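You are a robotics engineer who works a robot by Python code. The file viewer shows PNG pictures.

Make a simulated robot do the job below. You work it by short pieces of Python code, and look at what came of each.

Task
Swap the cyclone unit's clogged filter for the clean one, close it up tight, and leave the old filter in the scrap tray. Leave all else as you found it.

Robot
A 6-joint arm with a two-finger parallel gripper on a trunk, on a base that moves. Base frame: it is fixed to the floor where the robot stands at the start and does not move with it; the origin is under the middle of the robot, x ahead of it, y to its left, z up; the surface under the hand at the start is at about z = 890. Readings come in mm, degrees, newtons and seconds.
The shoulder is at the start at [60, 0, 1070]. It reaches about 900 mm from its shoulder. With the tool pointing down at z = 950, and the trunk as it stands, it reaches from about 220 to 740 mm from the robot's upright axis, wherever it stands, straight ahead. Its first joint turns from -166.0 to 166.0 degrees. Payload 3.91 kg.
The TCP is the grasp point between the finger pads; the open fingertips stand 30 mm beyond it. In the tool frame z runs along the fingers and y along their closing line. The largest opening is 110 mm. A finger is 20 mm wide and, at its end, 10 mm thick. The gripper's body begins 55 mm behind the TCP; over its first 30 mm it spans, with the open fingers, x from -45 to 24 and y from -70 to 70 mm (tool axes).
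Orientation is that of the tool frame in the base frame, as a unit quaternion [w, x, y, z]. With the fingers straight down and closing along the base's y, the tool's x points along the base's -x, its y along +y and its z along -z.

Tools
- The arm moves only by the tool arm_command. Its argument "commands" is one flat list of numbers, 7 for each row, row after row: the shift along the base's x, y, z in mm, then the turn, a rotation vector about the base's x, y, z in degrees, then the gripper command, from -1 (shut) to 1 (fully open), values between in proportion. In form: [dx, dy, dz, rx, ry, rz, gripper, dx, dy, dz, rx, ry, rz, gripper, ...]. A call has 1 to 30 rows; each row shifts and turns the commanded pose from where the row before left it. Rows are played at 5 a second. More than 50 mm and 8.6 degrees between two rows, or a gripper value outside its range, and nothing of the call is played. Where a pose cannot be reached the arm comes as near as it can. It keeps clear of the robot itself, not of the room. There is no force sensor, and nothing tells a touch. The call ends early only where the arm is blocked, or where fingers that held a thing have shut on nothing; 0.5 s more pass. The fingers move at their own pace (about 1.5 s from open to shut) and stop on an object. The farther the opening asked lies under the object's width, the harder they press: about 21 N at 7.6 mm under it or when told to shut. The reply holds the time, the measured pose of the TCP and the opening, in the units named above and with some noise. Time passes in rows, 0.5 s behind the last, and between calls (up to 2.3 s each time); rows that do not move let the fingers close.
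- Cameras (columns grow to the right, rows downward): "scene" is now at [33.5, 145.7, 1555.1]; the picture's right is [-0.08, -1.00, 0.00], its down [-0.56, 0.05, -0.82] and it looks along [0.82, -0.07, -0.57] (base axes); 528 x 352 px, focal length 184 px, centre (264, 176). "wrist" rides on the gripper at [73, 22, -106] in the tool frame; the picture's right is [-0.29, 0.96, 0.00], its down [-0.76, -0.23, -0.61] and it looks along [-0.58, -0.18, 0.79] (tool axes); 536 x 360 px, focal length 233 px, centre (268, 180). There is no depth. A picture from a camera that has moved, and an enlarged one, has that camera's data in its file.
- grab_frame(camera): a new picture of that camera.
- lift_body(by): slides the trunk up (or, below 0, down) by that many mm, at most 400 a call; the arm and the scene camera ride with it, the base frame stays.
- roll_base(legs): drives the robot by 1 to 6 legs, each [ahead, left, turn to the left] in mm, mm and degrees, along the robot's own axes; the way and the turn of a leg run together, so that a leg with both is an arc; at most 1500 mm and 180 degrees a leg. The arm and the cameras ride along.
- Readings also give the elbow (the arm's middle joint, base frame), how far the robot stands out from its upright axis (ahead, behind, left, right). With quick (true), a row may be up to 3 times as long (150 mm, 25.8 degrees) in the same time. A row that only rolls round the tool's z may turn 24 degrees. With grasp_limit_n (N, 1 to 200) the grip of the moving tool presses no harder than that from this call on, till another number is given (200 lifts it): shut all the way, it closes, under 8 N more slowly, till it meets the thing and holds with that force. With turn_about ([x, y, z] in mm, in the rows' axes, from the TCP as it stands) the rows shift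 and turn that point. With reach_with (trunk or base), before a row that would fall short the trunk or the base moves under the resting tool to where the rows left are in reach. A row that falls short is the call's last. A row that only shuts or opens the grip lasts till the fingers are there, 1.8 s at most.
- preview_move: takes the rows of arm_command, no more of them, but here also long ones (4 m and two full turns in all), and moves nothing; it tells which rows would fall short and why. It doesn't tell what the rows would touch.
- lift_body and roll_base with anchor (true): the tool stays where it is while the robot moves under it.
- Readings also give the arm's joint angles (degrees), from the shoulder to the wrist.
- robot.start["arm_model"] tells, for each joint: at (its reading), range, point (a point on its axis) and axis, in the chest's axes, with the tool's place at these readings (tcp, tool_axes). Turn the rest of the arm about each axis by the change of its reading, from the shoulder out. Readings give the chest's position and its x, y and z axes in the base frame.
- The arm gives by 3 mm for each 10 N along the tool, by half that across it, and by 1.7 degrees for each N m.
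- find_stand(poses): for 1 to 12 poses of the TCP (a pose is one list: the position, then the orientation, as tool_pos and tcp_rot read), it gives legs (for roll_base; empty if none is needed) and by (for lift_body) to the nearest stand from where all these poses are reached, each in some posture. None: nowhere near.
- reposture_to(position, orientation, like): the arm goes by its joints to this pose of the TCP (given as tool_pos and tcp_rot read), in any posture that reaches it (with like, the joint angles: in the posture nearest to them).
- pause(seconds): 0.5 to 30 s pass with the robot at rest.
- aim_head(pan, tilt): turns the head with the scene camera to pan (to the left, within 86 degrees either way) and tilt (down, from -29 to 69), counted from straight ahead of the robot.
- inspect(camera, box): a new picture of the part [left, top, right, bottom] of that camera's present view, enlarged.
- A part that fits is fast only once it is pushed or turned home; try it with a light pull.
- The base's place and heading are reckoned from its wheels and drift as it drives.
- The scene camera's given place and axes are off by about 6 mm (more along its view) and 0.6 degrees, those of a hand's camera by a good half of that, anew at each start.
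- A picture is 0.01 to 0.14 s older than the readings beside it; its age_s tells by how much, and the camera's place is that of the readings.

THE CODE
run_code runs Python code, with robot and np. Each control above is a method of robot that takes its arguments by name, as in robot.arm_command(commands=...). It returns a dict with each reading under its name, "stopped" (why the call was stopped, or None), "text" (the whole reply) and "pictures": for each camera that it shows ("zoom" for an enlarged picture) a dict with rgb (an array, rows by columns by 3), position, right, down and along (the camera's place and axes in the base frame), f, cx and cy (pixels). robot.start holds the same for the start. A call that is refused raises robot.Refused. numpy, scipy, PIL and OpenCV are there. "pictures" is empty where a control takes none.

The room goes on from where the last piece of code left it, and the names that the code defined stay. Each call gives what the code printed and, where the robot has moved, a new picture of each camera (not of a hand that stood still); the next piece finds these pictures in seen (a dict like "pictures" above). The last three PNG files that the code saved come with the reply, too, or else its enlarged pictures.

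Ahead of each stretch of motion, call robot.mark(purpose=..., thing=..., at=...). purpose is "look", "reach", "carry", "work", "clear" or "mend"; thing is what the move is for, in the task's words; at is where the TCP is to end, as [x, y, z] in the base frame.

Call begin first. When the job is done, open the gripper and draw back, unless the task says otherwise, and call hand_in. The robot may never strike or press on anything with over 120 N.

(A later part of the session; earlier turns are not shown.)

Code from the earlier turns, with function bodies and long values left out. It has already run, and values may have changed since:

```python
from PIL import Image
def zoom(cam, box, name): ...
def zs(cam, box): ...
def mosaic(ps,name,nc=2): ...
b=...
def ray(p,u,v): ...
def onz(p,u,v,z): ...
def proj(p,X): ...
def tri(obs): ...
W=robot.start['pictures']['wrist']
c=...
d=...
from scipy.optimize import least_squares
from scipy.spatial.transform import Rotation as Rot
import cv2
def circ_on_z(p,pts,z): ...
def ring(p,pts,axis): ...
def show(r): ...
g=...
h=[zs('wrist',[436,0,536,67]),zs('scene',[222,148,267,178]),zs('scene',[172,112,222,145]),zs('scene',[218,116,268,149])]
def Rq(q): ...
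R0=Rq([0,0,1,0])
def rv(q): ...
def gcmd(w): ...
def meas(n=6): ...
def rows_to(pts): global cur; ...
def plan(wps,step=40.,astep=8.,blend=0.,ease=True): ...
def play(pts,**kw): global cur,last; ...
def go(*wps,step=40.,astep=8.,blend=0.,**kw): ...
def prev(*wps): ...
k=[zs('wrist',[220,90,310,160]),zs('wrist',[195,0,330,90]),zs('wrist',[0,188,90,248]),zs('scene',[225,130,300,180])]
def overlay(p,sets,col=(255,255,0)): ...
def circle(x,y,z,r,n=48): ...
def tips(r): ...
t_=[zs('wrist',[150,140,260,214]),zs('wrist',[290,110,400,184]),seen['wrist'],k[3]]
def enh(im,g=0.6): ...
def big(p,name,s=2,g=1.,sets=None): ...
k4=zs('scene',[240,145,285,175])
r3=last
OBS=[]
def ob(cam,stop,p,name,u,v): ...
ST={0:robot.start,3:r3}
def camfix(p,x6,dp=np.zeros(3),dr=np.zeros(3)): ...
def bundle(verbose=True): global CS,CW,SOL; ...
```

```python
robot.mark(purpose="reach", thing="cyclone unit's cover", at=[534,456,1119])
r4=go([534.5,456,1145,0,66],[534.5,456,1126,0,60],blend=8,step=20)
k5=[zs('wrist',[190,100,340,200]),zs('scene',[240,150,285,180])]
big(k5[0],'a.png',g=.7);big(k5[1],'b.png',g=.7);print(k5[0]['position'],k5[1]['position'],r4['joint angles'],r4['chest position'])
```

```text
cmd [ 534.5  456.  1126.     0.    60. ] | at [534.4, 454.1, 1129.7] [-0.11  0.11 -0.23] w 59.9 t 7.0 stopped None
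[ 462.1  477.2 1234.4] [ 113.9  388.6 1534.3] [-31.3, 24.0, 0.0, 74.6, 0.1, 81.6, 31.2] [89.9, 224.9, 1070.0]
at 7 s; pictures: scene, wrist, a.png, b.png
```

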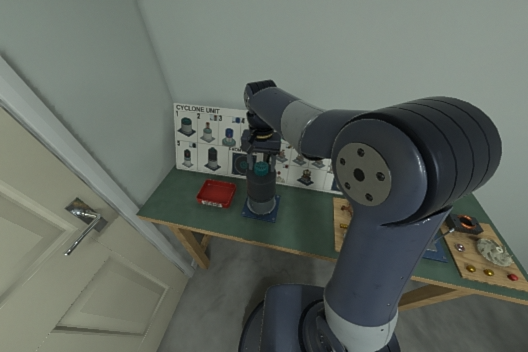

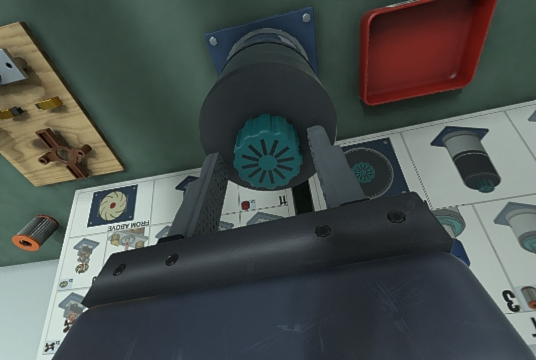

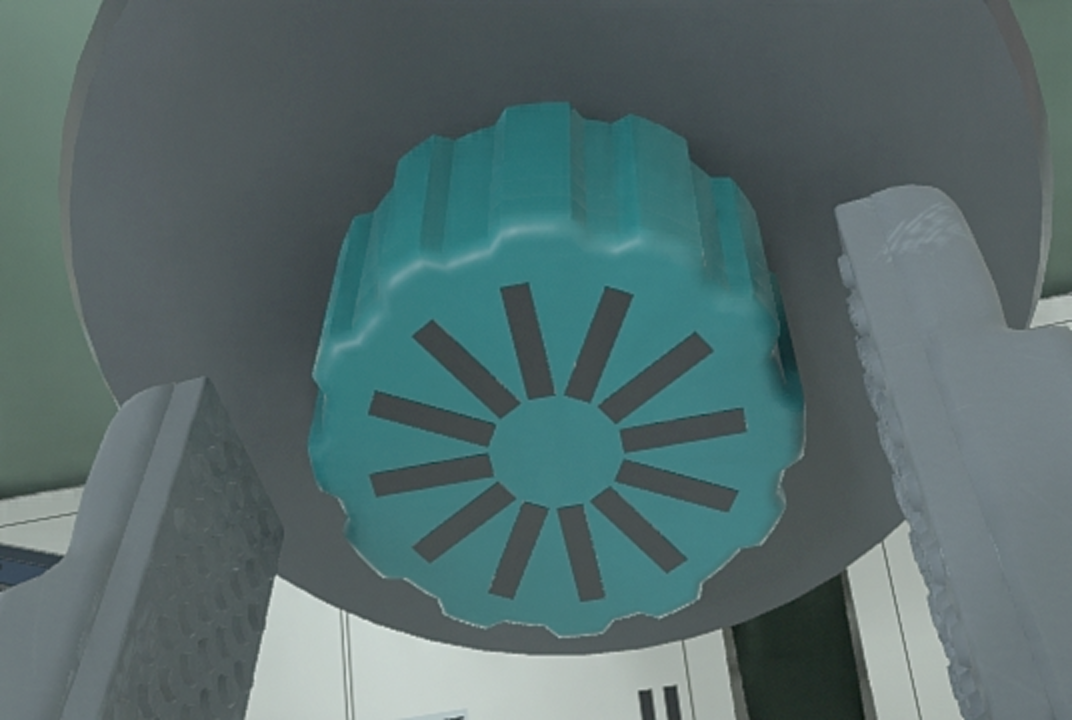

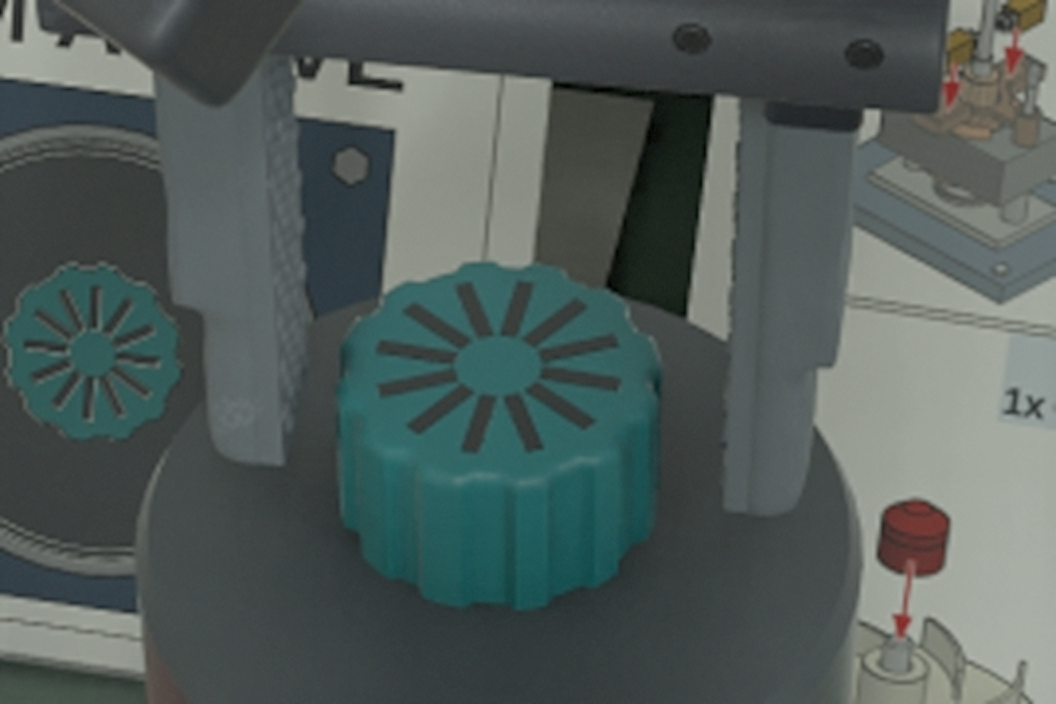

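```python
ST[4]=r4
ob('w',4,k5[0],'knob',278,225.5);ob('w',4,k5[0],(1,-1),103.5,187.5);ob('w',4,k5[0],(-1,-1),142.5,264);ob('w',4,k5[0],(1,1),416.5,102.5)
ob('s',4,k5[1],'knob',249.5,182.5);ob('s',4,k5[1],(1,1),142,233);ob('s',4,k5[1],(1,-1),361,256)
bundle()
# the camera's given place is smoother than tool_pos: derive TCP from it
def fx(p,cam): return camfix(p,CW if cam=='w' else CS)
for r,p in ((robot.start,W),(r3,k[0]),(r4,k5[0])):
    print(Rq(r['tcp_rot']).inv().apply(p['position']-np.array(r['tool_pos'])), Rq(r['tcp_rot']).inv().apply([p['right'],p['down'],p['along']]).round(4).tolist())
U=SOL['unit']
print('cover top',ring(fx(k5[0],'w'),np.array([(105,10),(72,200),(115,395),(277,575),(400,630),(560,655),(740,622),(900,522),(1040,200),(990,10)])/2,U[:2]))
print('seam',ring(fx(g[1],'s'),[(668-528,45),(690-528,88),(740-528,115),(790-528,122),(850-528,112),(900-528,80),(920-528,40)],U[:2]))
for u,v in [(530,611),(450,607)]:
    o,dd=ray(fx(k5[1],'s'),u/2,v/2);print(o+dd*(U[0]-21.5-o[0])/dd[0])
```

```text
w [ 0.41 -3.66 -7.3  -0.12  0.41 -0.27] +- [0.42 0.7  1.24 0.13 0.13 0.12]
s [-4.84  0.13  7.48  0.05  0.27 -0.34] +- [1.64 2.41 3.07 0.21 0.15 0.14]
odo [-0.36 -2.15  0.08] +- [1.71 2.67 0.18]
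fin [ 9.78  0.4  30.04] +- [0.13 0.22 0.95]
unit [ 533.03  455.72  891.3  1113.87   -4.64   54.96   59.97] +- [0.55 0.28 1.74 1.21 0.23 0.38 0.32]
('s', 0) [ 0.01 -0.12  0.13 -0.04 -0.03 -0.01] +- [0.59 0.58 0.56 0.08 0.08 0.09]
m0 [502.27 -58.11 897.19] +- [1.77 2.33 3.14]
('w', 0) [-0.01  0.12 -0.14  0.03  0.02 -0.01] +- [0.59 0.58 0.58 0.1  0.09 0.1 ]
m1 [414.89 -50.76 898.24] +- [1.57 2.27 2.89]
m2 [ 403.84 -176.95  899.67] +- [1.91 2.98 3.33]
m3 [ 452.59 -117.23  904.72] +- [1.78 2.62 3.23]
filt [ 688.48 -105.49  937.61] +- [1.62 2.62 2.01]
('s', 2) [-0.09  0.08 -0.04  0.02  0.02 -0.02] +- [0.57 0.55 0.56 0.08 0.07 0.08]
('w', 2) [-0.27  0.13  0.    0.03  0.05  0.04] +- [0.57 0.58 0.59 0.09 0.09 0.1 ]
('w', 3) [0.25 0.27 0.29 0.06 0.09 0.03] +- [0.49 0.47 0.53 0.08 0.08 0.09]
('s', 3) [-0.04  0.06 -0.15 -0.    0.05  0.02] +- [0.57 0.55 0.57 0.09 0.07 0.08]
('w', 4) [-0.05 -0.51 -0.12 -0.1  -0.19 -0.02] +- [0.5  0.47 0.54 0.09 0.08 0.09]
('s', 4) [ 0.08  0.03  0.03  0.01 -0.02  0.01] +- [0.57 0.55 0.57 0.08 0.07 0.09]
21.082095172070623 2.2874129374910126
[  72.6   20.9 -107. ] [[-0.2922, 0.9564, -0.0003], [-0.7595, -0.2323, -0.6076], [-0.5812, -0.1773, 0.7942]]
[  71.9    21.81 -105.06] [[-0.2898, 0.9571, 0.0012], [-0.7609, -0.2296, -0.6069], [-0.5806, -0.1768, 0.7948]]
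[  72.6   22.6 -104.6] [[-0.2898, 0.9571, -0.0001], [-0.7609, -0.2305, -0.6066], [-0.5805, -0.1758, 0.795]]
cover top (np.float64(1081.9499390592453), (array([533.18, 456.2 ]), np.float64(49.99677894315205), np.float64(0.8647625745811354)))
seam (np.float64(994.6598393728051), (array([533.03, 455.76]), np.float64(52.821481610940886), np.float64(1.1393665592028626)))
[ 511.53  448.14 1088.93]
[ 511.53  459.23 1088.01]
at 7 s; pictures: none, as the robot has not moved
```

```python
p=fx(k5[0],'w');v=onz(p,745/2,419/2,1113.9)-onz(p,372/2,485/2,1113.9);ya=np.degrees(np.arctan2(-v[0],v[1]));print('rib yaw',ya)
cur=np.array([534.7,454.8,1128.2,-0.23,60.])
SB=[232,158,292,208]
s0=zs('scene',SB)
UX,UY=533.0,455.7
r=play([[UX,UY,1121,ya,54],[UX,UY,1121,ya,0]])
def tcp_from_cam():
    p=robot.grab_frame(camera='wrist')['pictures']['wrist']
    M=np.c_[p['right'],p['down'],p['along']]
    Mt=np.array([[-0.2906,0.9568,0],[-0.7604,-0.2309,-0.607],[-0.5808,-0.1764,0.7947]]).T
    R=Rot.from_matrix(M@Mt.T)
    return p['position']-R.apply([72.6,22.05,-106.1]),(R*R0.inv()).as_rotvec(degrees=True)
print(tcp_from_cam())
s1=zs('scene',SB);w1=zs('wrist',[190,100,340,220])
robot.mark(purpose="work", thing="cyclone unit's cover", at=[UX,UY,1125])
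r=play([[UX,UY,1123,ya,0],[UX,UY,1125,ya,0]]);print(tcp_from_cam())
s2=zs('scene',SB);w2=zs('wrist',[190,100,340,220])
mosaic([s1,s2,w1,w2],'m1.png')
```

```text
rib yaw -4.7212852011685476
cmd [ 533.    455.7  1121.     -4.72    0.  ] | at [532.6, 456.7, 1122.4] [-0.23  0.23 -4.24] w 43.8 t 8.1 stopped None
(array([ 532.81,  455.53, 1120.99]), array([-0.26,  0.1 , -4.35]))
cmd [ 533.    455.7  1125.     -4.72    0.  ] | at [532.6, 456.7, 1122.4] [-0.23  0.23 -4.24] w 43.8 t 8.6 stopped None
(array([ 532.81,  455.53, 1120.98]), array([-0.26,  0.1 , -4.35]))
at 9 s; pictures: scene, wrist, m1.png
```

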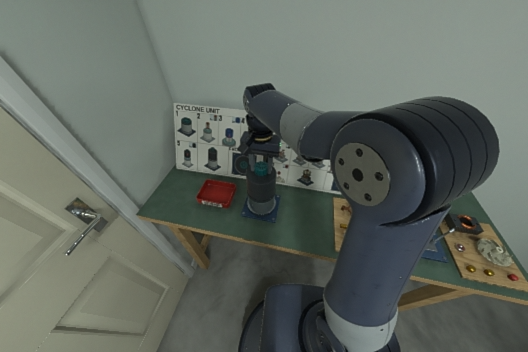

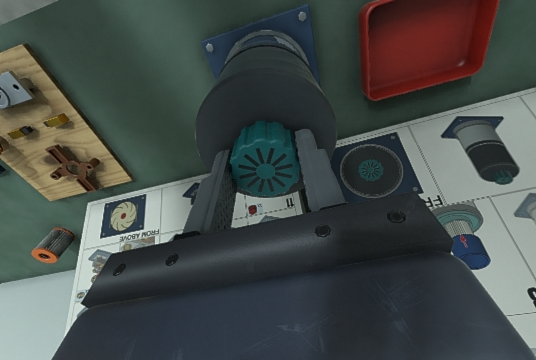

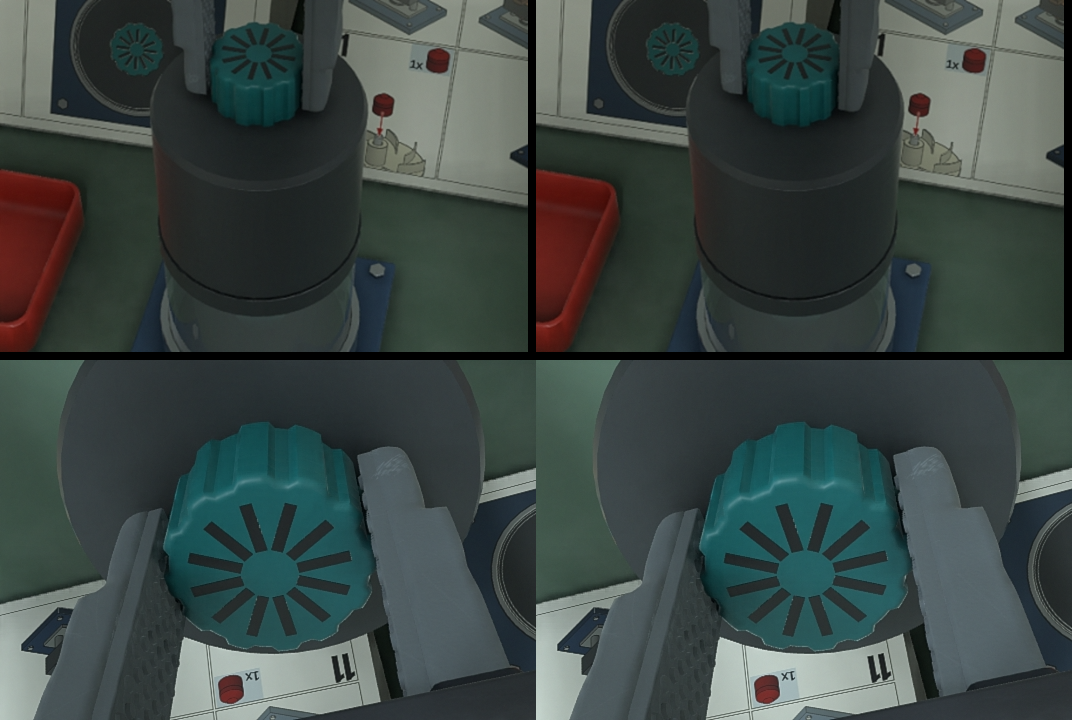

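```python
robot.mark(purpose="work", thing="cyclone unit's cover", at=[UX,UY,1123])
ref_closed=dict(s=zs('scene',[238,180,283,210]),w=zs('wrist',[190,0,340,100]))
r=go([UX,UY,1123.5,ya+30,0],astep=6);print(tcp_from_cam(),r['joint angles'])
s3=zs('scene',SB);w3=zs('wrist',[190,100,340,220])
mosaic([s2,s3,w2,w3],'m1.png')
```

```text
cmd [ 533.    455.7  1123.5    25.28    0.  ] | at [532.6, 456.5, 1122.7] [-0.23  0.12 25.41] w 43.8 t 10.1 stopped None
(array([ 533.13,  456.79, 1123.01]), array([-0.18, -0.07, 25.45])) [-31.7, 24.1, 0.0, 75.5, -0.1, 80.4, 6.0]
at 10 s; pictures: scene, wrist, m1.png
```

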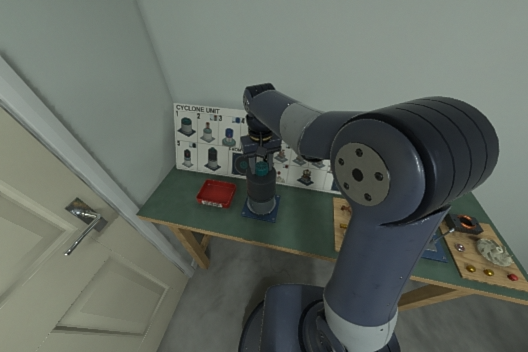

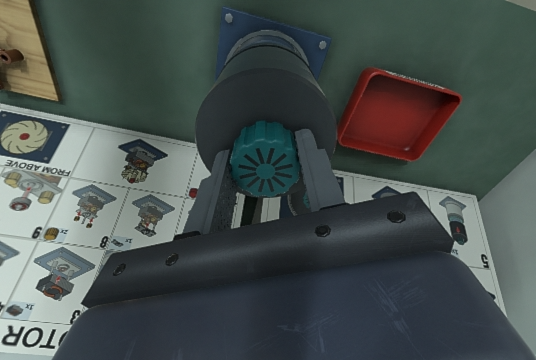

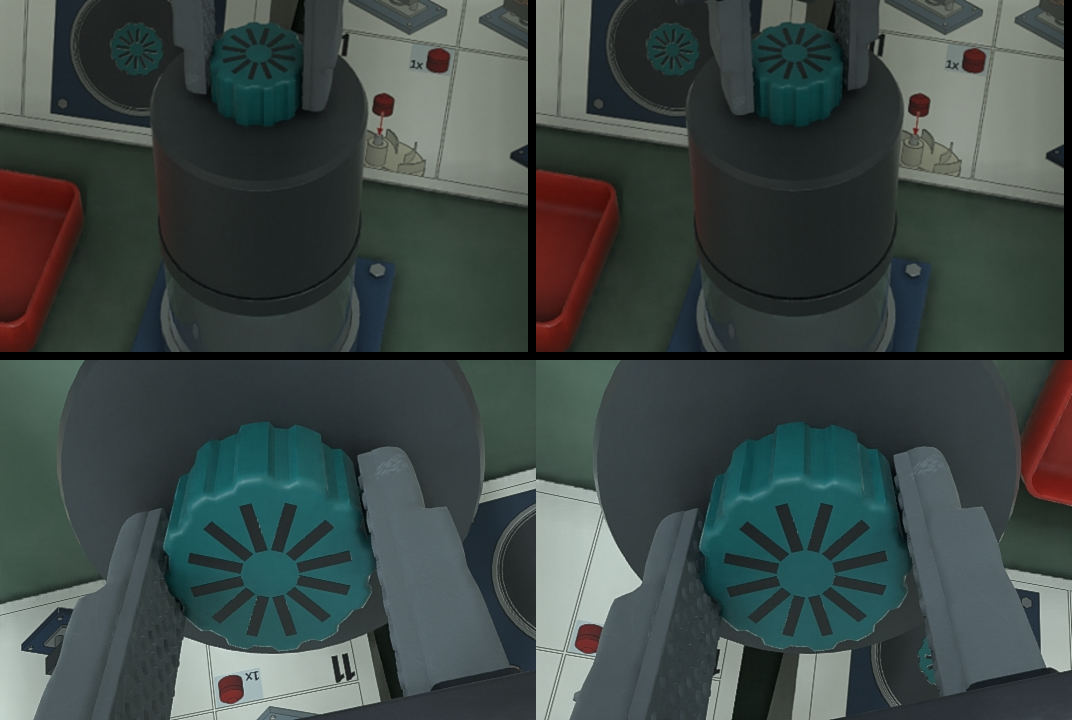

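```python
def shift(a_,b_,box):
    A=cv2.cvtColor(a_['rgb'],cv2.COLOR_RGB2GRAY).astype(np.float32);B=cv2.cvtColor(b_['rgb'],cv2.COLOR_RGB2GRAY).astype(np.float32)
    l,t,r_,bt=box;m=25
    T=A[t:bt,l:r_];l0=max(l-m,0);t0=max(t-m,0)
    Rr=cv2.matchTemplate(B[t0:bt+m,l0:r_+m],T,cv2.TM_CCOEFF_NORMED)
    y,x=np.unravel_index(Rr.argmax(),Rr.shape)
    sub=lambda a,b,c:(a-c)/(2*(a-2*b+c))
    try: return round(x+sub(*Rr[y,x-1:x+2])+l0-l,2),round(y+sub(*Rr[y-1:y+2,x])+t0-t,2),round(float(Rr.max()),3)
    except Exception: return x+l0-l,y+t0-t,Rr.max()
def rep(a_,b_): print('top edge',shift(a_,b_,(180,150,340,205)),'seam',shift(a_,b_,(180,270,340,320)),'bolt',shift(a_,b_,(364,255,400,290)))
rep(s1,s2);rep(s1,s3)
r=go([UX,UY,1125,ya+80,0],astep=8);print(tcp_from_cam(),r['joint angles'])
s4=zs('scene',SB);w4=zs('wrist',[190,100,340,220]);rep(s1,s4)
mosaic([s3,s4,w3,w4],'m1.png')
```

```text
top edge (np.float64(0.05), np.float64(-0.0), 0.97) seam (np.float64(0.11), np.float64(0.07), 0.991) bolt (np.float64(0.14), np.float64(-0.03), 0.993)
top edge (np.float64(-0.54), np.float64(-0.4), 0.941) seam (np.float64(-0.05), np.float64(-0.05), 0.989) bolt (np.float64(-0.04), np.float64(0.03), 0.996)
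cmd [ 533.    455.7  1125.     75.28    0.  ] | at [532.8, 456.0, 1123.2] [-0.25  0.12 75.46] w 43.8 t 12.1 stopped None
(array([ 532.78,  456.48, 1122.76]), array([-0.23, -0.05, 75.46])) [-31.7, 24.0, 0.0, 75.6, -0.2, 80.4, -44.1]
top edge (np.float64(-1.33), np.float64(-1.11), 0.947) seam (np.float64(-0.47), np.float64(-0.06), 0.974) bolt (np.float64(-0.43), np.float64(0.15), 0.982)
at 12 s; pictures: scene, wrist, m1.png
```

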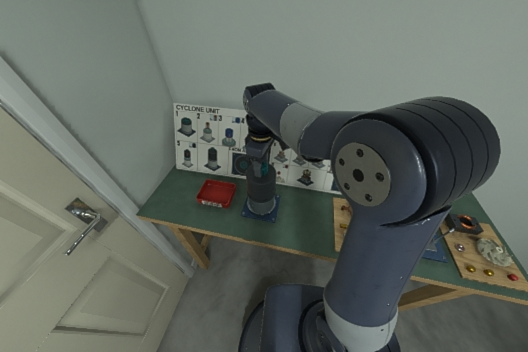

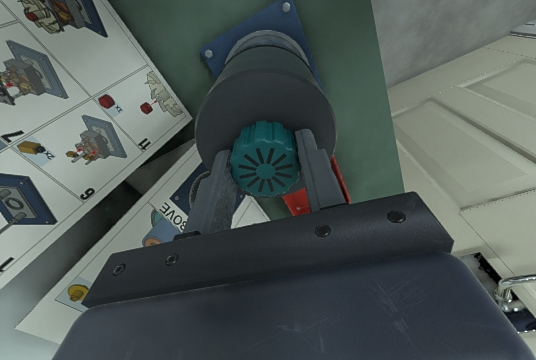

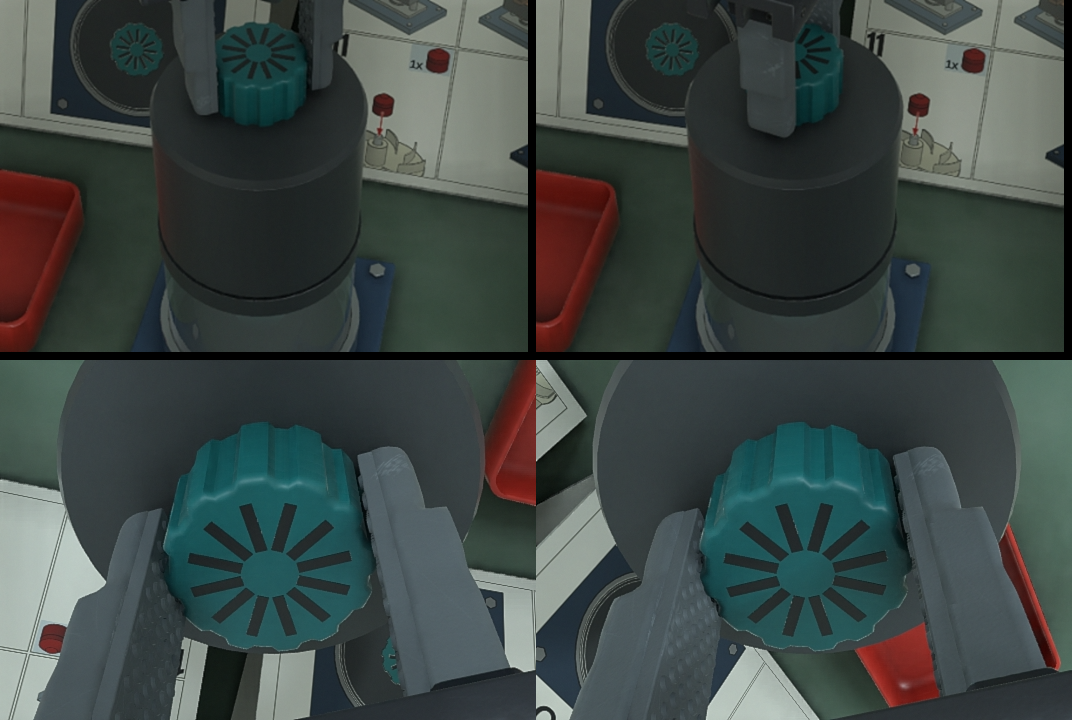

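```python
r=go([UX,UY,1126.5,ya+200,0],astep=8.5);print(tcp_from_cam(),r['joint angles'])
s5=zs('scene',SB);w5=zs('wrist',[190,100,340,220]);rep(s1,s5)
mosaic([s4,s5,w4,w5],'m1.png')
```

```text
cmd [ 533.    455.7  1126.5   195.28    0.  ] | at [533.4, 456.2, 1125.2] [   0.5     0.17 -164.26] w 43.8 t 15.6 stopped None
(array([ 533.15,  455.42, 1124.18]), array([   0.29,    0.29, -164.24])) [-31.6, 23.8, 0.0, 75.6, 0.1, 80.2, -164.6]
top edge (np.float64(0.15), np.float64(-2.8), 0.951) seam (np.float64(0.48), np.float64(0.07), 0.932) bolt (np.float64(0.08), np.float64(0.27), 0.985)
at 16 s; pictures: scene, wrist, m1.png
```

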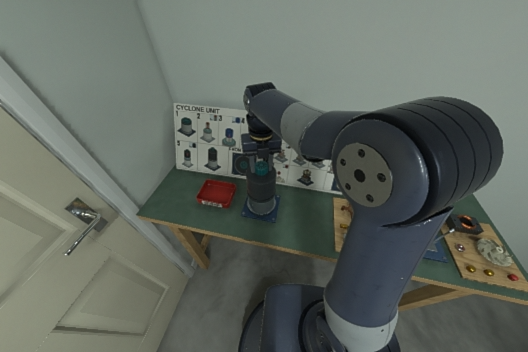

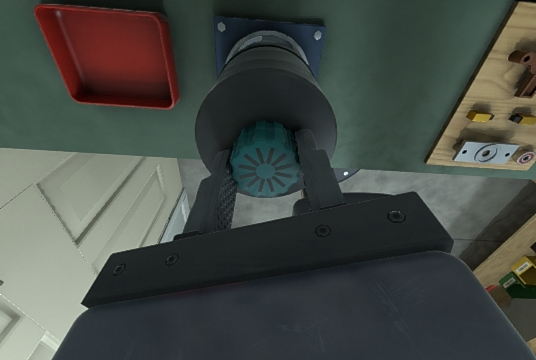

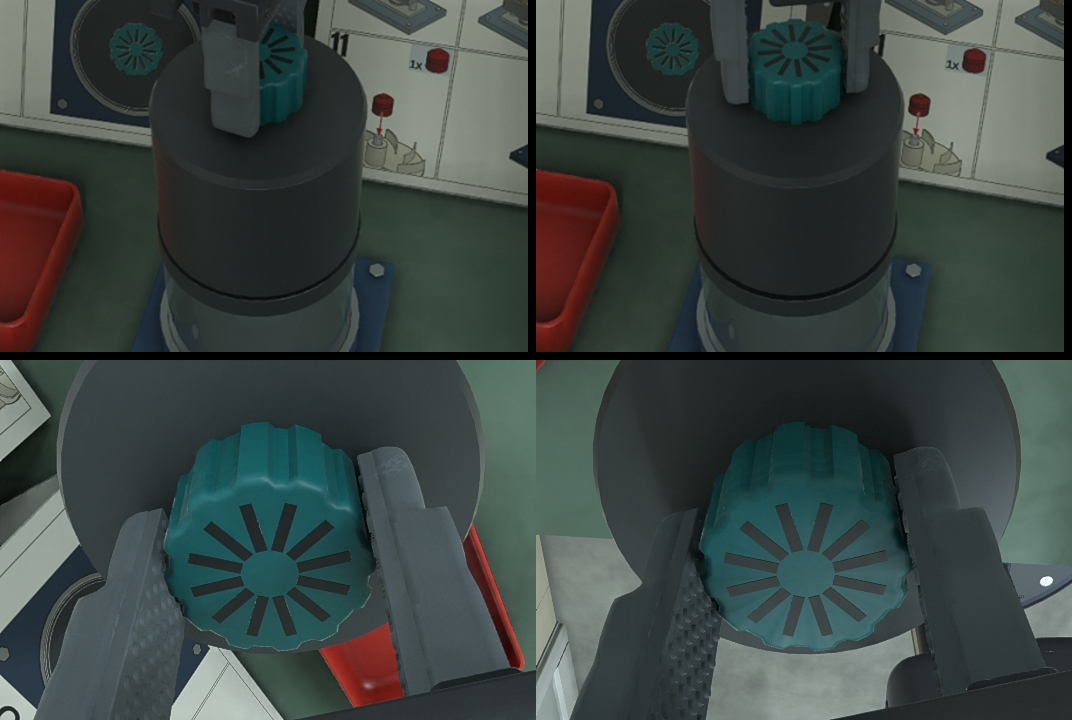

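```python
k6=zs('wrist',[205,0,335,87]);W6=seen['wrist'];ST[6]=r
robot.mark(purpose="work", thing="cyclone unit's cover", at=[UX,UY,1123])
pts=[[UX,UY,1123,ya+200,0],[UX,UY,1123,ya+200,60]]
pts+=[[UX,UY,1123,ya+200-a_,60] for a_ in np.linspace(0,330,16)[1:]]
pts+=[[UX,UY,1123,ya-130,0]]
r=play(pts);print(tcp_from_cam(),r['joint angles'])
s6=zs('scene',SB);w6=zs('wrist',[190,100,340,220]);rep(s1,s6)
k7=zs('wrist',[205,0,335,87])
mosaic([k6,s6,k7,w6],'m1.png')
```

```text
cmd [ 533.    455.7  1123.   -134.72    0.  ] | at [532.3, 455.4, 1121.7] [   0.      0.   -134.57] w 43.5 t 20.5 stopped None
(array([ 532.22,  455.93, 1121.36]), array([   0.04,    0.06, -134.63])) [-31.6, 24.0, 0.0, 75.9, 0.0, 80.0, 165.8]
top edge (np.float64(-0.4), np.float64(-3.17), 0.946) seam (np.float64(-0.02), np.float64(-0.28), 0.932) bolt (np.float64(-0.01), np.float64(0.01), 0.997)
at 21 s; pictures: scene, wrist, m1.png
```

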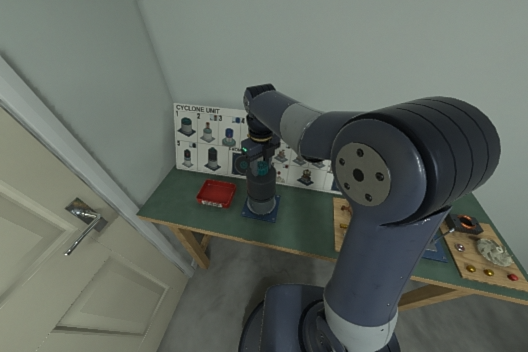

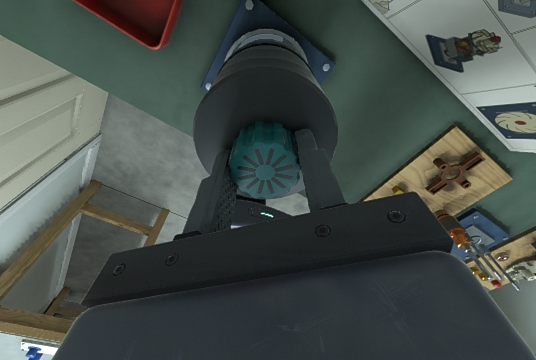

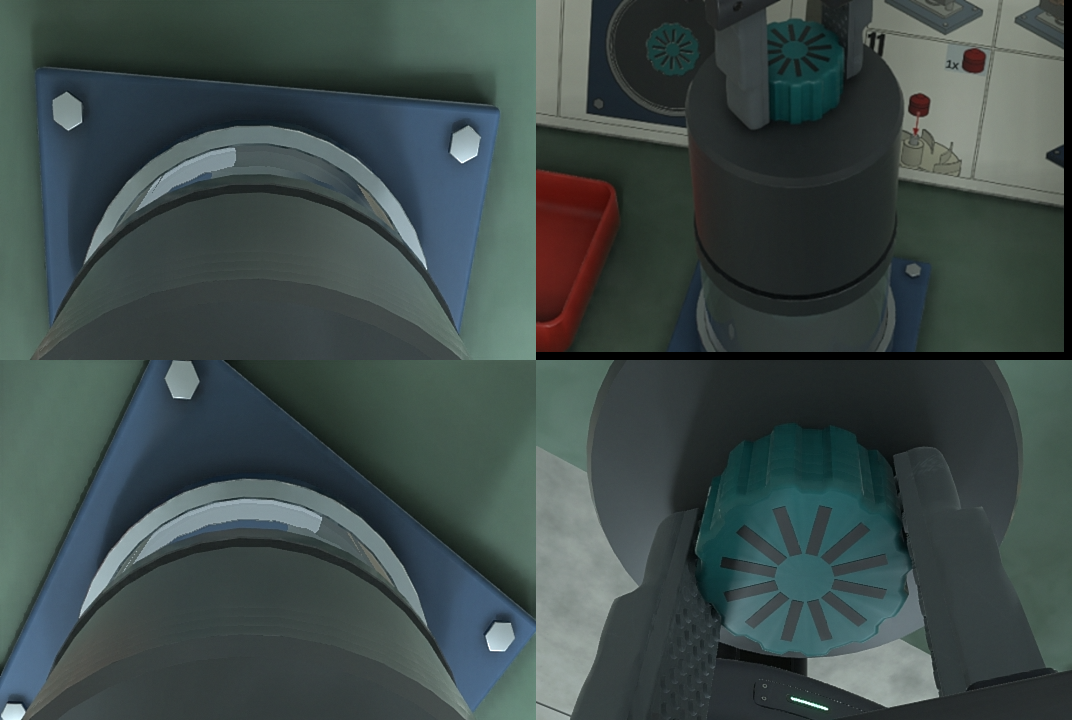

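```python
ST[7]=r
AM=robot.start['arm_model']
def fk(r):
    X=np.array(AM['tcp'],float)
    for j in range(6,-1,-1):
        a_=np.array(AM['axis'][j]);
        if np.linalg.norm(a_)<.5: continue
        p_=np.array(AM['point'][j]);X=p_+Rot.from_rotvec(a_*(r['joint angles'][j]-AM['at'][j]),degrees=True).apply(X-p_)
    return np.array(r['chest position'])+np.array(r['chest axes']).T@X
def where():
    a_=np.array([last['tool_pos'],tcp_from_cam()[0],fk(last)]);print('est',a_.round(1).tolist(),a_.mean(0));return a_.mean(0)
cur[2]=where()[2]
z0=cur[2]
r=go([UX,UY,z0+3,ya-110,0],[UX,UY,z0+4.6,ya+40,0],astep=8.5);where()
s7=zs('scene',SB);w7=zs('wrist',[190,100,340,220]);rep(s1,s7)
mosaic([s6,s7,w6,w7],'m1.png')
```

```text
est [[532.3, 455.4, 1121.7], [532.2, 455.9, 1121.4], [531.6, 455.9, 1122.3]] [ 532.05  455.74 1121.8 ]
cmd [ 533.    455.7  1126.4    35.28    0.  ] | at [534.1, 456.7, 1123.1] [ 0.12 -0.23 35.64] w 43.5 t 25.1 stopped None
est [[534.1, 456.7, 1123.1], [534.2, 456.5, 1122.3], [533.3, 456.2, 1122.6]] [ 533.85  456.45 1122.66]
top edge (np.float64(0.1), np.float64(-4.87), 0.949) seam (np.float64(0.21), np.float64(0.62), 0.876) bolt (np.float64(0.32), np.float64(0.59), 0.968)
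at 25 s; pictures: scene, wrist, m1.png
```

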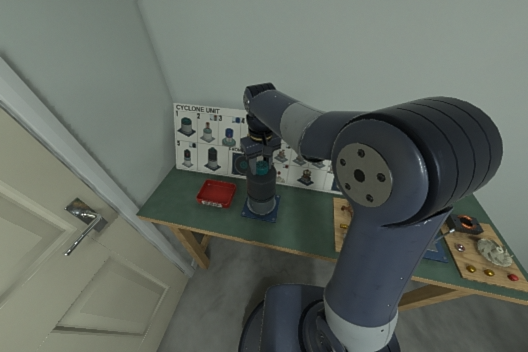

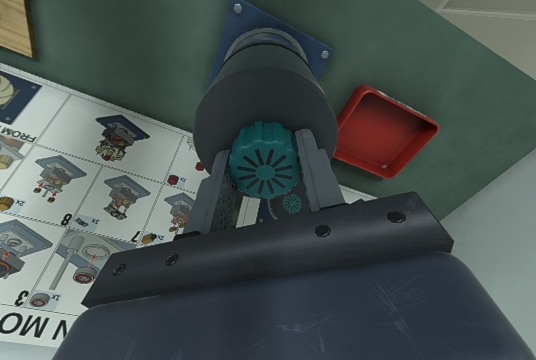

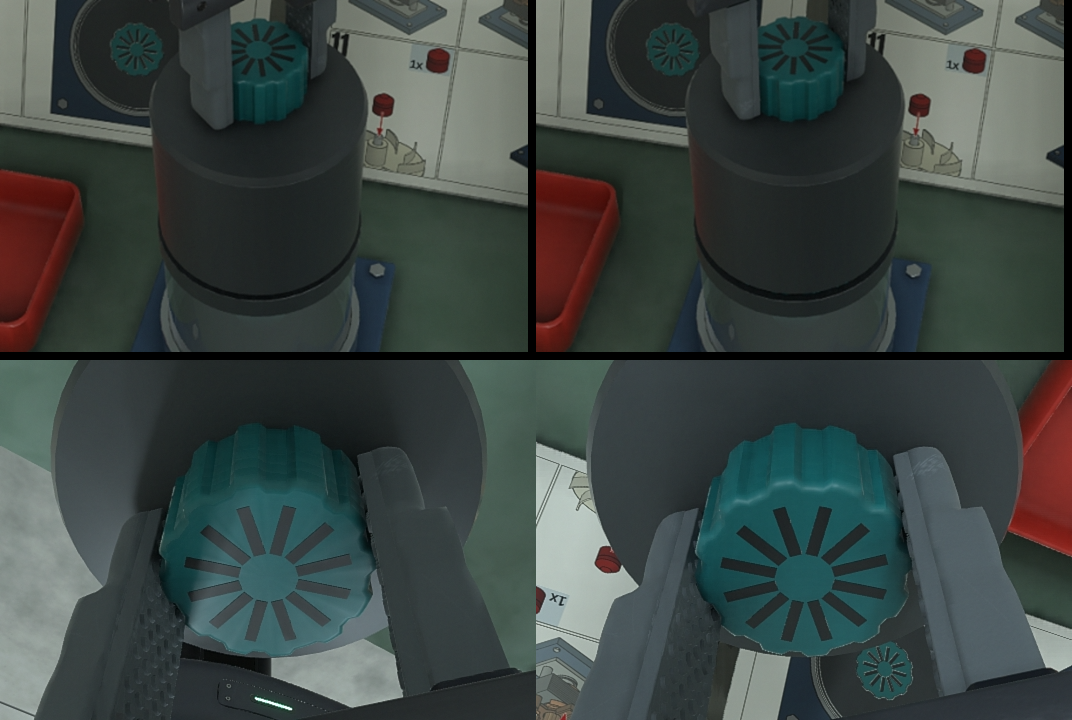

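```python
k8=zs('wrist',[205,0,335,87]);ST[8]=r
cur[2]=where()[2]
z0=cur[2]
r=go([UX,UY,z0+2.5,ya+60,0],[UX,UY,z0+4,ya+206,0],astep=8.5);where();print(r['joint angles'])
s8=zs('scene',SB);w8=zs('wrist',[190,100,340,220]);rep(s1,s8)
mosaic([s7,s8,k8,w8],'m1.png')
```

```text
est [[534.1, 456.7, 1123.1], [534.2, 456.5, 1122.3], [533.3, 456.2, 1122.6]] [ 533.85  456.45 1122.66]
cmd [ 533.    455.7  1126.66  201.28    0.  ] | at [532.9, 456.0, 1130.6] [   0.16   -0.16 -158.8 ] w 43.5 t 29.7 stopped None
est [[532.9, 456.0, 1130.6], [532.2, 455.6, 1129.4], [532.2, 454.7, 1129.4]] [ 532.44  455.44 1129.82]
[-31.7, 23.8, 0.0, 74.8, 0.0, 81.5, -170.0]
top edge (np.float64(-0.22), np.float64(-15.13), 0.954) seam (np.float64(0.03), np.float64(-0.31), 0.882) bolt (np.float64(0.06), np.float64(-0.03), 0.996)
at 30 s; pictures: scene, wrist, m1.png
```

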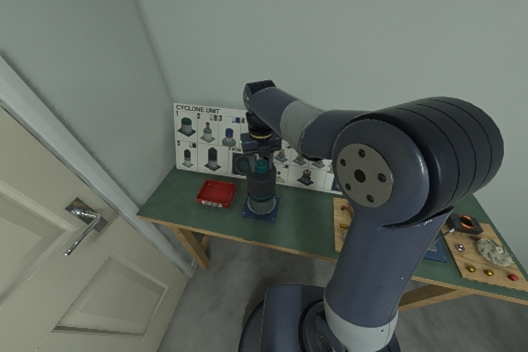

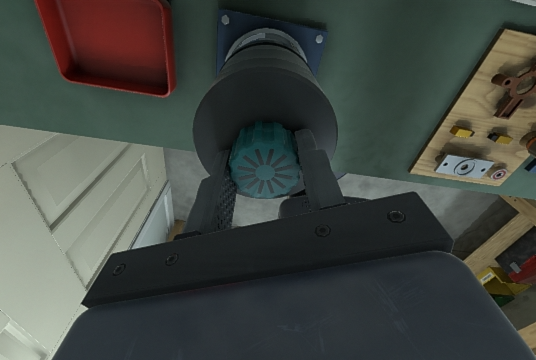

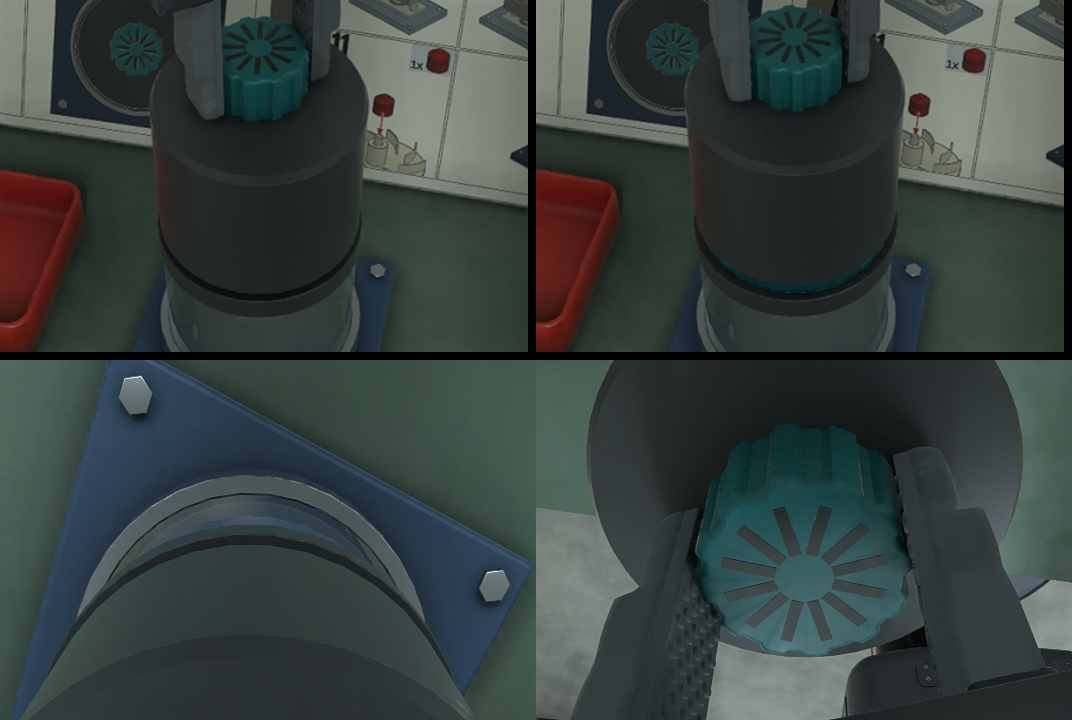

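```python
ST[9]=r
ob('w',6,k6,'b3',67,111);ob('w',6,k6,'b2',465,144)
ob('w',7,k7,'b3',182,380-360);ob('w',7,k7,'b2',499.5,637-360)
ob('w',8,k8,'b1',135.5,396-360);ob('w',8,k8,'b0',495,586-360)
bundle()
U=SOL['unit']
k9=[zs('wrist',[205,0,335,87]),zs('wrist',[20,0,190,114]),zs('wrist',[395,110,536,205]),zs('scene',[325,228,385,268])]
mosaic(k9,'m1.png')
k10=zs('scene',[256,203,286,223]);big(k10,'a.png',g=.7)
```

```text
w [ 0.33 -3.71 -7.33 -0.12  0.45 -0.25] +- [0.4  0.69 1.18 0.11 0.11 0.11]
s [-4.86  0.13  7.91  0.06  0.26 -0.34] +- [1.62 2.4  2.88 0.21 0.15 0.14]
odo [-0.47 -2.56  0.09] +- [1.67 2.59 0.18]
fin [ 9.78  0.39 30.01] +- [0.13 0.21 0.95]
unit [ 533.03  455.8   891.67 1114.     -4.65   54.82   59.98] +- [0.35 0.25 1.56 1.09 0.17 0.34 0.27]
('s', 0) [-0.01 -0.11  0.12 -0.05 -0.03 -0.01] +- [0.59 0.58 0.56 0.08 0.08 0.09]
m0 [502.27 -57.55 897.57] +- [1.75 2.16 3.04]
('w', 0) [ 0.01  0.12 -0.13  0.03  0.02 -0.01] +- [0.59 0.58 0.58 0.1  0.09 0.1 ]
m1 [414.96 -50.2  898.64] +- [1.53 2.1  2.77]
m2 [ 403.9  -176.25  900.09] +- [1.87 2.77 3.2 ]
m3 [ 452.62 -116.61  905.11] +- [1.75 2.44 3.12]
filt [ 688.44 -104.95  937.8 ] +- [1.57 2.46 1.94]
('s', 2) [-0.07  0.09 -0.04  0.03  0.01 -0.02] +- [0.57 0.55 0.56 0.08 0.07 0.08]
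('w', 2) [-0.27  0.11 -0.01  0.02  0.06  0.04] +- [0.56 0.58 0.59 0.09 0.09 0.1 ]
('w', 3) [0.32 0.32 0.31 0.03 0.08 0.02] +- [0.46 0.44 0.51 0.07 0.07 0.08]
('s', 3) [-0.04  0.06 -0.14 -0.    0.04  0.02] +- [0.57 0.55 0.57 0.09 0.07 0.08]
('w', 4) [ 0.03 -0.47 -0.06 -0.12 -0.19 -0.03] +- [0.48 0.44 0.53 0.08 0.08 0.09]
('s', 4) [ 0.08  0.03  0.03  0.   -0.03  0.01] +- [0.57 0.55 0.57 0.08 0.07 0.09]
('w', 6) [ 0.02  0.11 -0.05  0.02 -0.    0.  ] +- [0.51 0.49 0.58 0.08 0.08 0.09]
('w', 7) [ 0.08 -0.39 -0.01 -0.06 -0.01  0.03] +- [0.51 0.49 0.58 0.08 0.08 0.09]
('w', 8) [-0.3  -0.15 -0.01 -0.02  0.05 -0.02] +- [0.5  0.5  0.58 0.08 0.08 0.09]
22.59630970161963 2.296639996161275
at 30 s; pictures: m1.png, a.png
```

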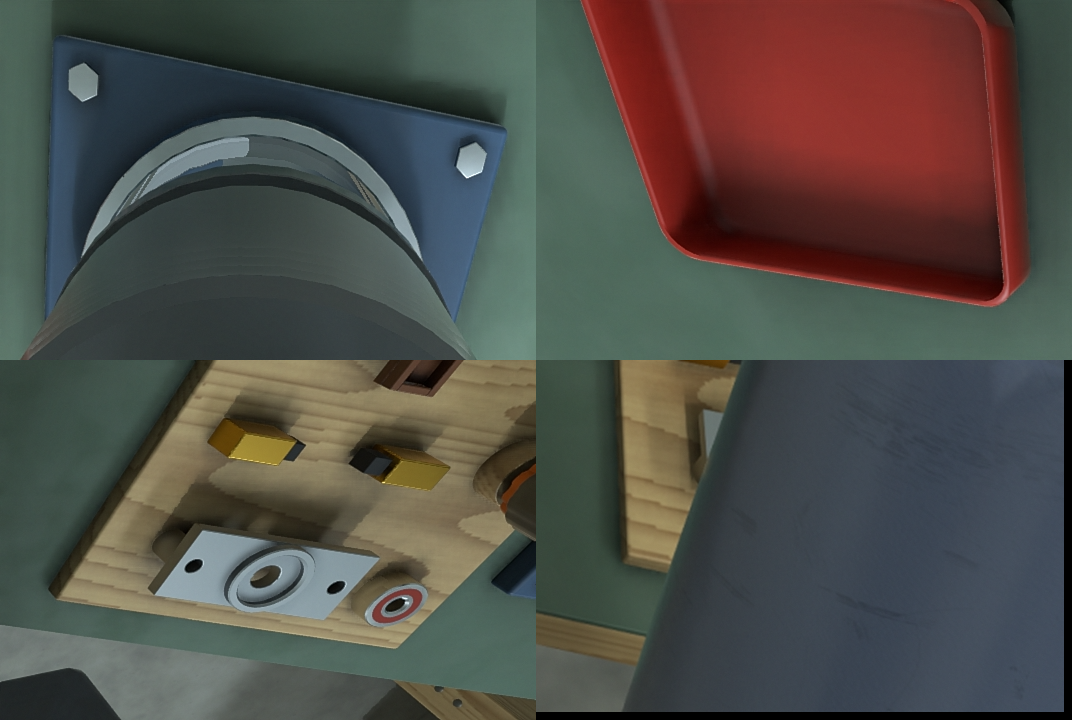

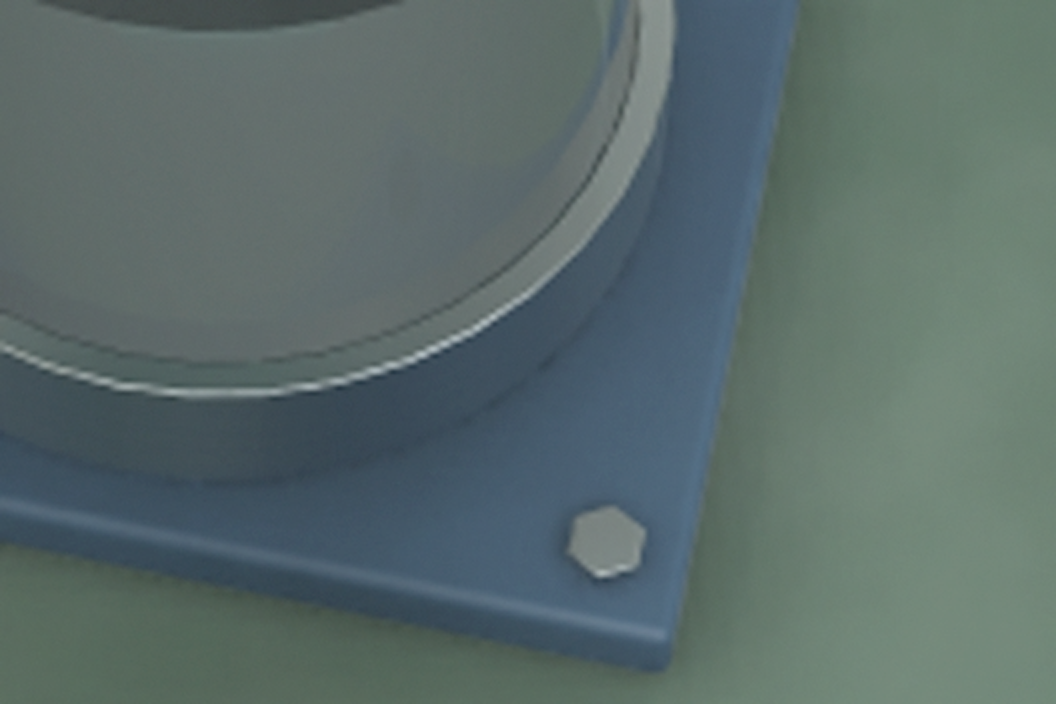

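```python
p=fx(k9[2],'w');print('wood',onz(p,48,590-360,880),onz(p,197,0,880),'edge',onz(p,0,626-360,880))
p=fx(seen['wrist'],'w');print('edge',onz(p,0,127,880),onz(p,190,149,880))
p=fx(g[2],'s');print('tray',[onz(p,u,v-352,905) for u,v in [(68,555),(355,613),(425,430),(165,388)]])
print(tri([(p,80,562-352),(fx(k9[1],'w'),672-536,247)]),tri([(p,350,609-352),(fx(k9[1],'w'),1004-536,299)]))
cur[:3]=[532.7,455.6,1130.2]
CX,CY=515,272
robot.mark(purpose="carry", thing="cyclone unit's cover", at=[CX,CY,1008])
r=go([UX,UY,1150,200,0],[UX,UY,1245,180,0],[CX,CY,1235,140,0],[CX,CY,1030,92,0],blend=[0,22,55],step=38,astep=8.5);where()
s9=zs('scene',[240,170,345,240]);s10=zs('scene',[238,166,286,198]);w9=zs('wrist',[190,100,340,220]);
mosaic([s9,s10,w8,w9],'m1.png')
```

```text
wood [384.   176.34 880.  ] [502.79 166.93 880.  ] edge [360.07 190.84 880.  ]
edge [413.87 885.03 880.  ] [397.68 579.23 880.  ]
tray [array([517.31, 724.7 , 905.  ]), array([504.76, 584.1 , 905.  ]), array([614.44, 577.87, 905.  ]), array([623.04, 715.17, 905.  ])]
(array([511.49, 717.6 , 912.8 ]), [np.float64(3.64362122186914), np.float64(3.6436212218693)]) (array([501.77, 586.  , 913.39]), [np.float64(1.6321207275281289), np.float64(1.6321207275278)])
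cmd [ 515.  272. 1030.   92.    0.] | at [515.7, 270.6, 1030.2] [-0.38  0.26 91.94] w 43.6 t 33.2 stopped None
est [[515.7, 270.6, 1030.2], [515.4, 271.6, 1029.1], [514.9, 270.3, 1029.7]] [ 515.32  270.83 1029.64]
at 33 s; pictures: scene, wrist, m1.png
```

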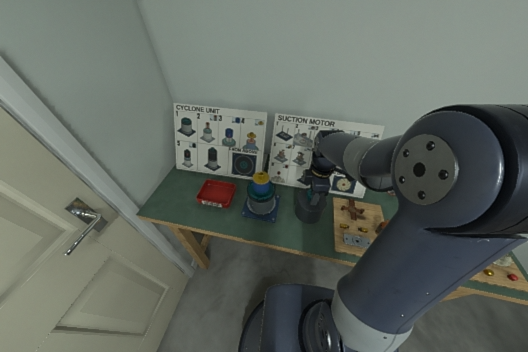

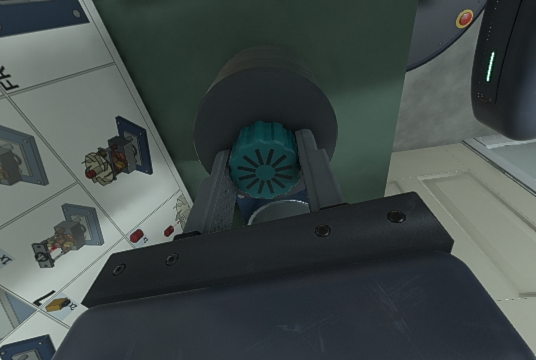

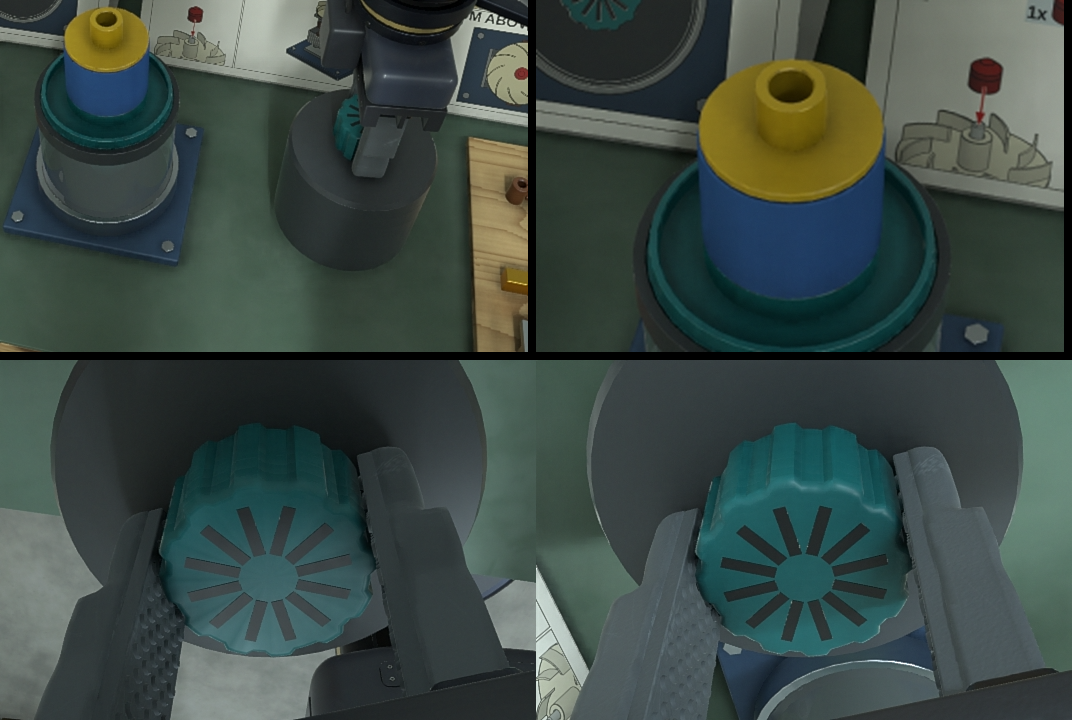

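```python
s11=zs('scene',[241,169,283,197]);big(s11,'a.png',g=.75)
s12=zs('scene',[287,197,329,225]);big(s12,'b.png',g=.6)
s13=zs('scene',[240,128,267,146]);big(s13,'c.png',g=.7)
```

```text
at 33 s; pictures: a.png, b.png, c.png
```

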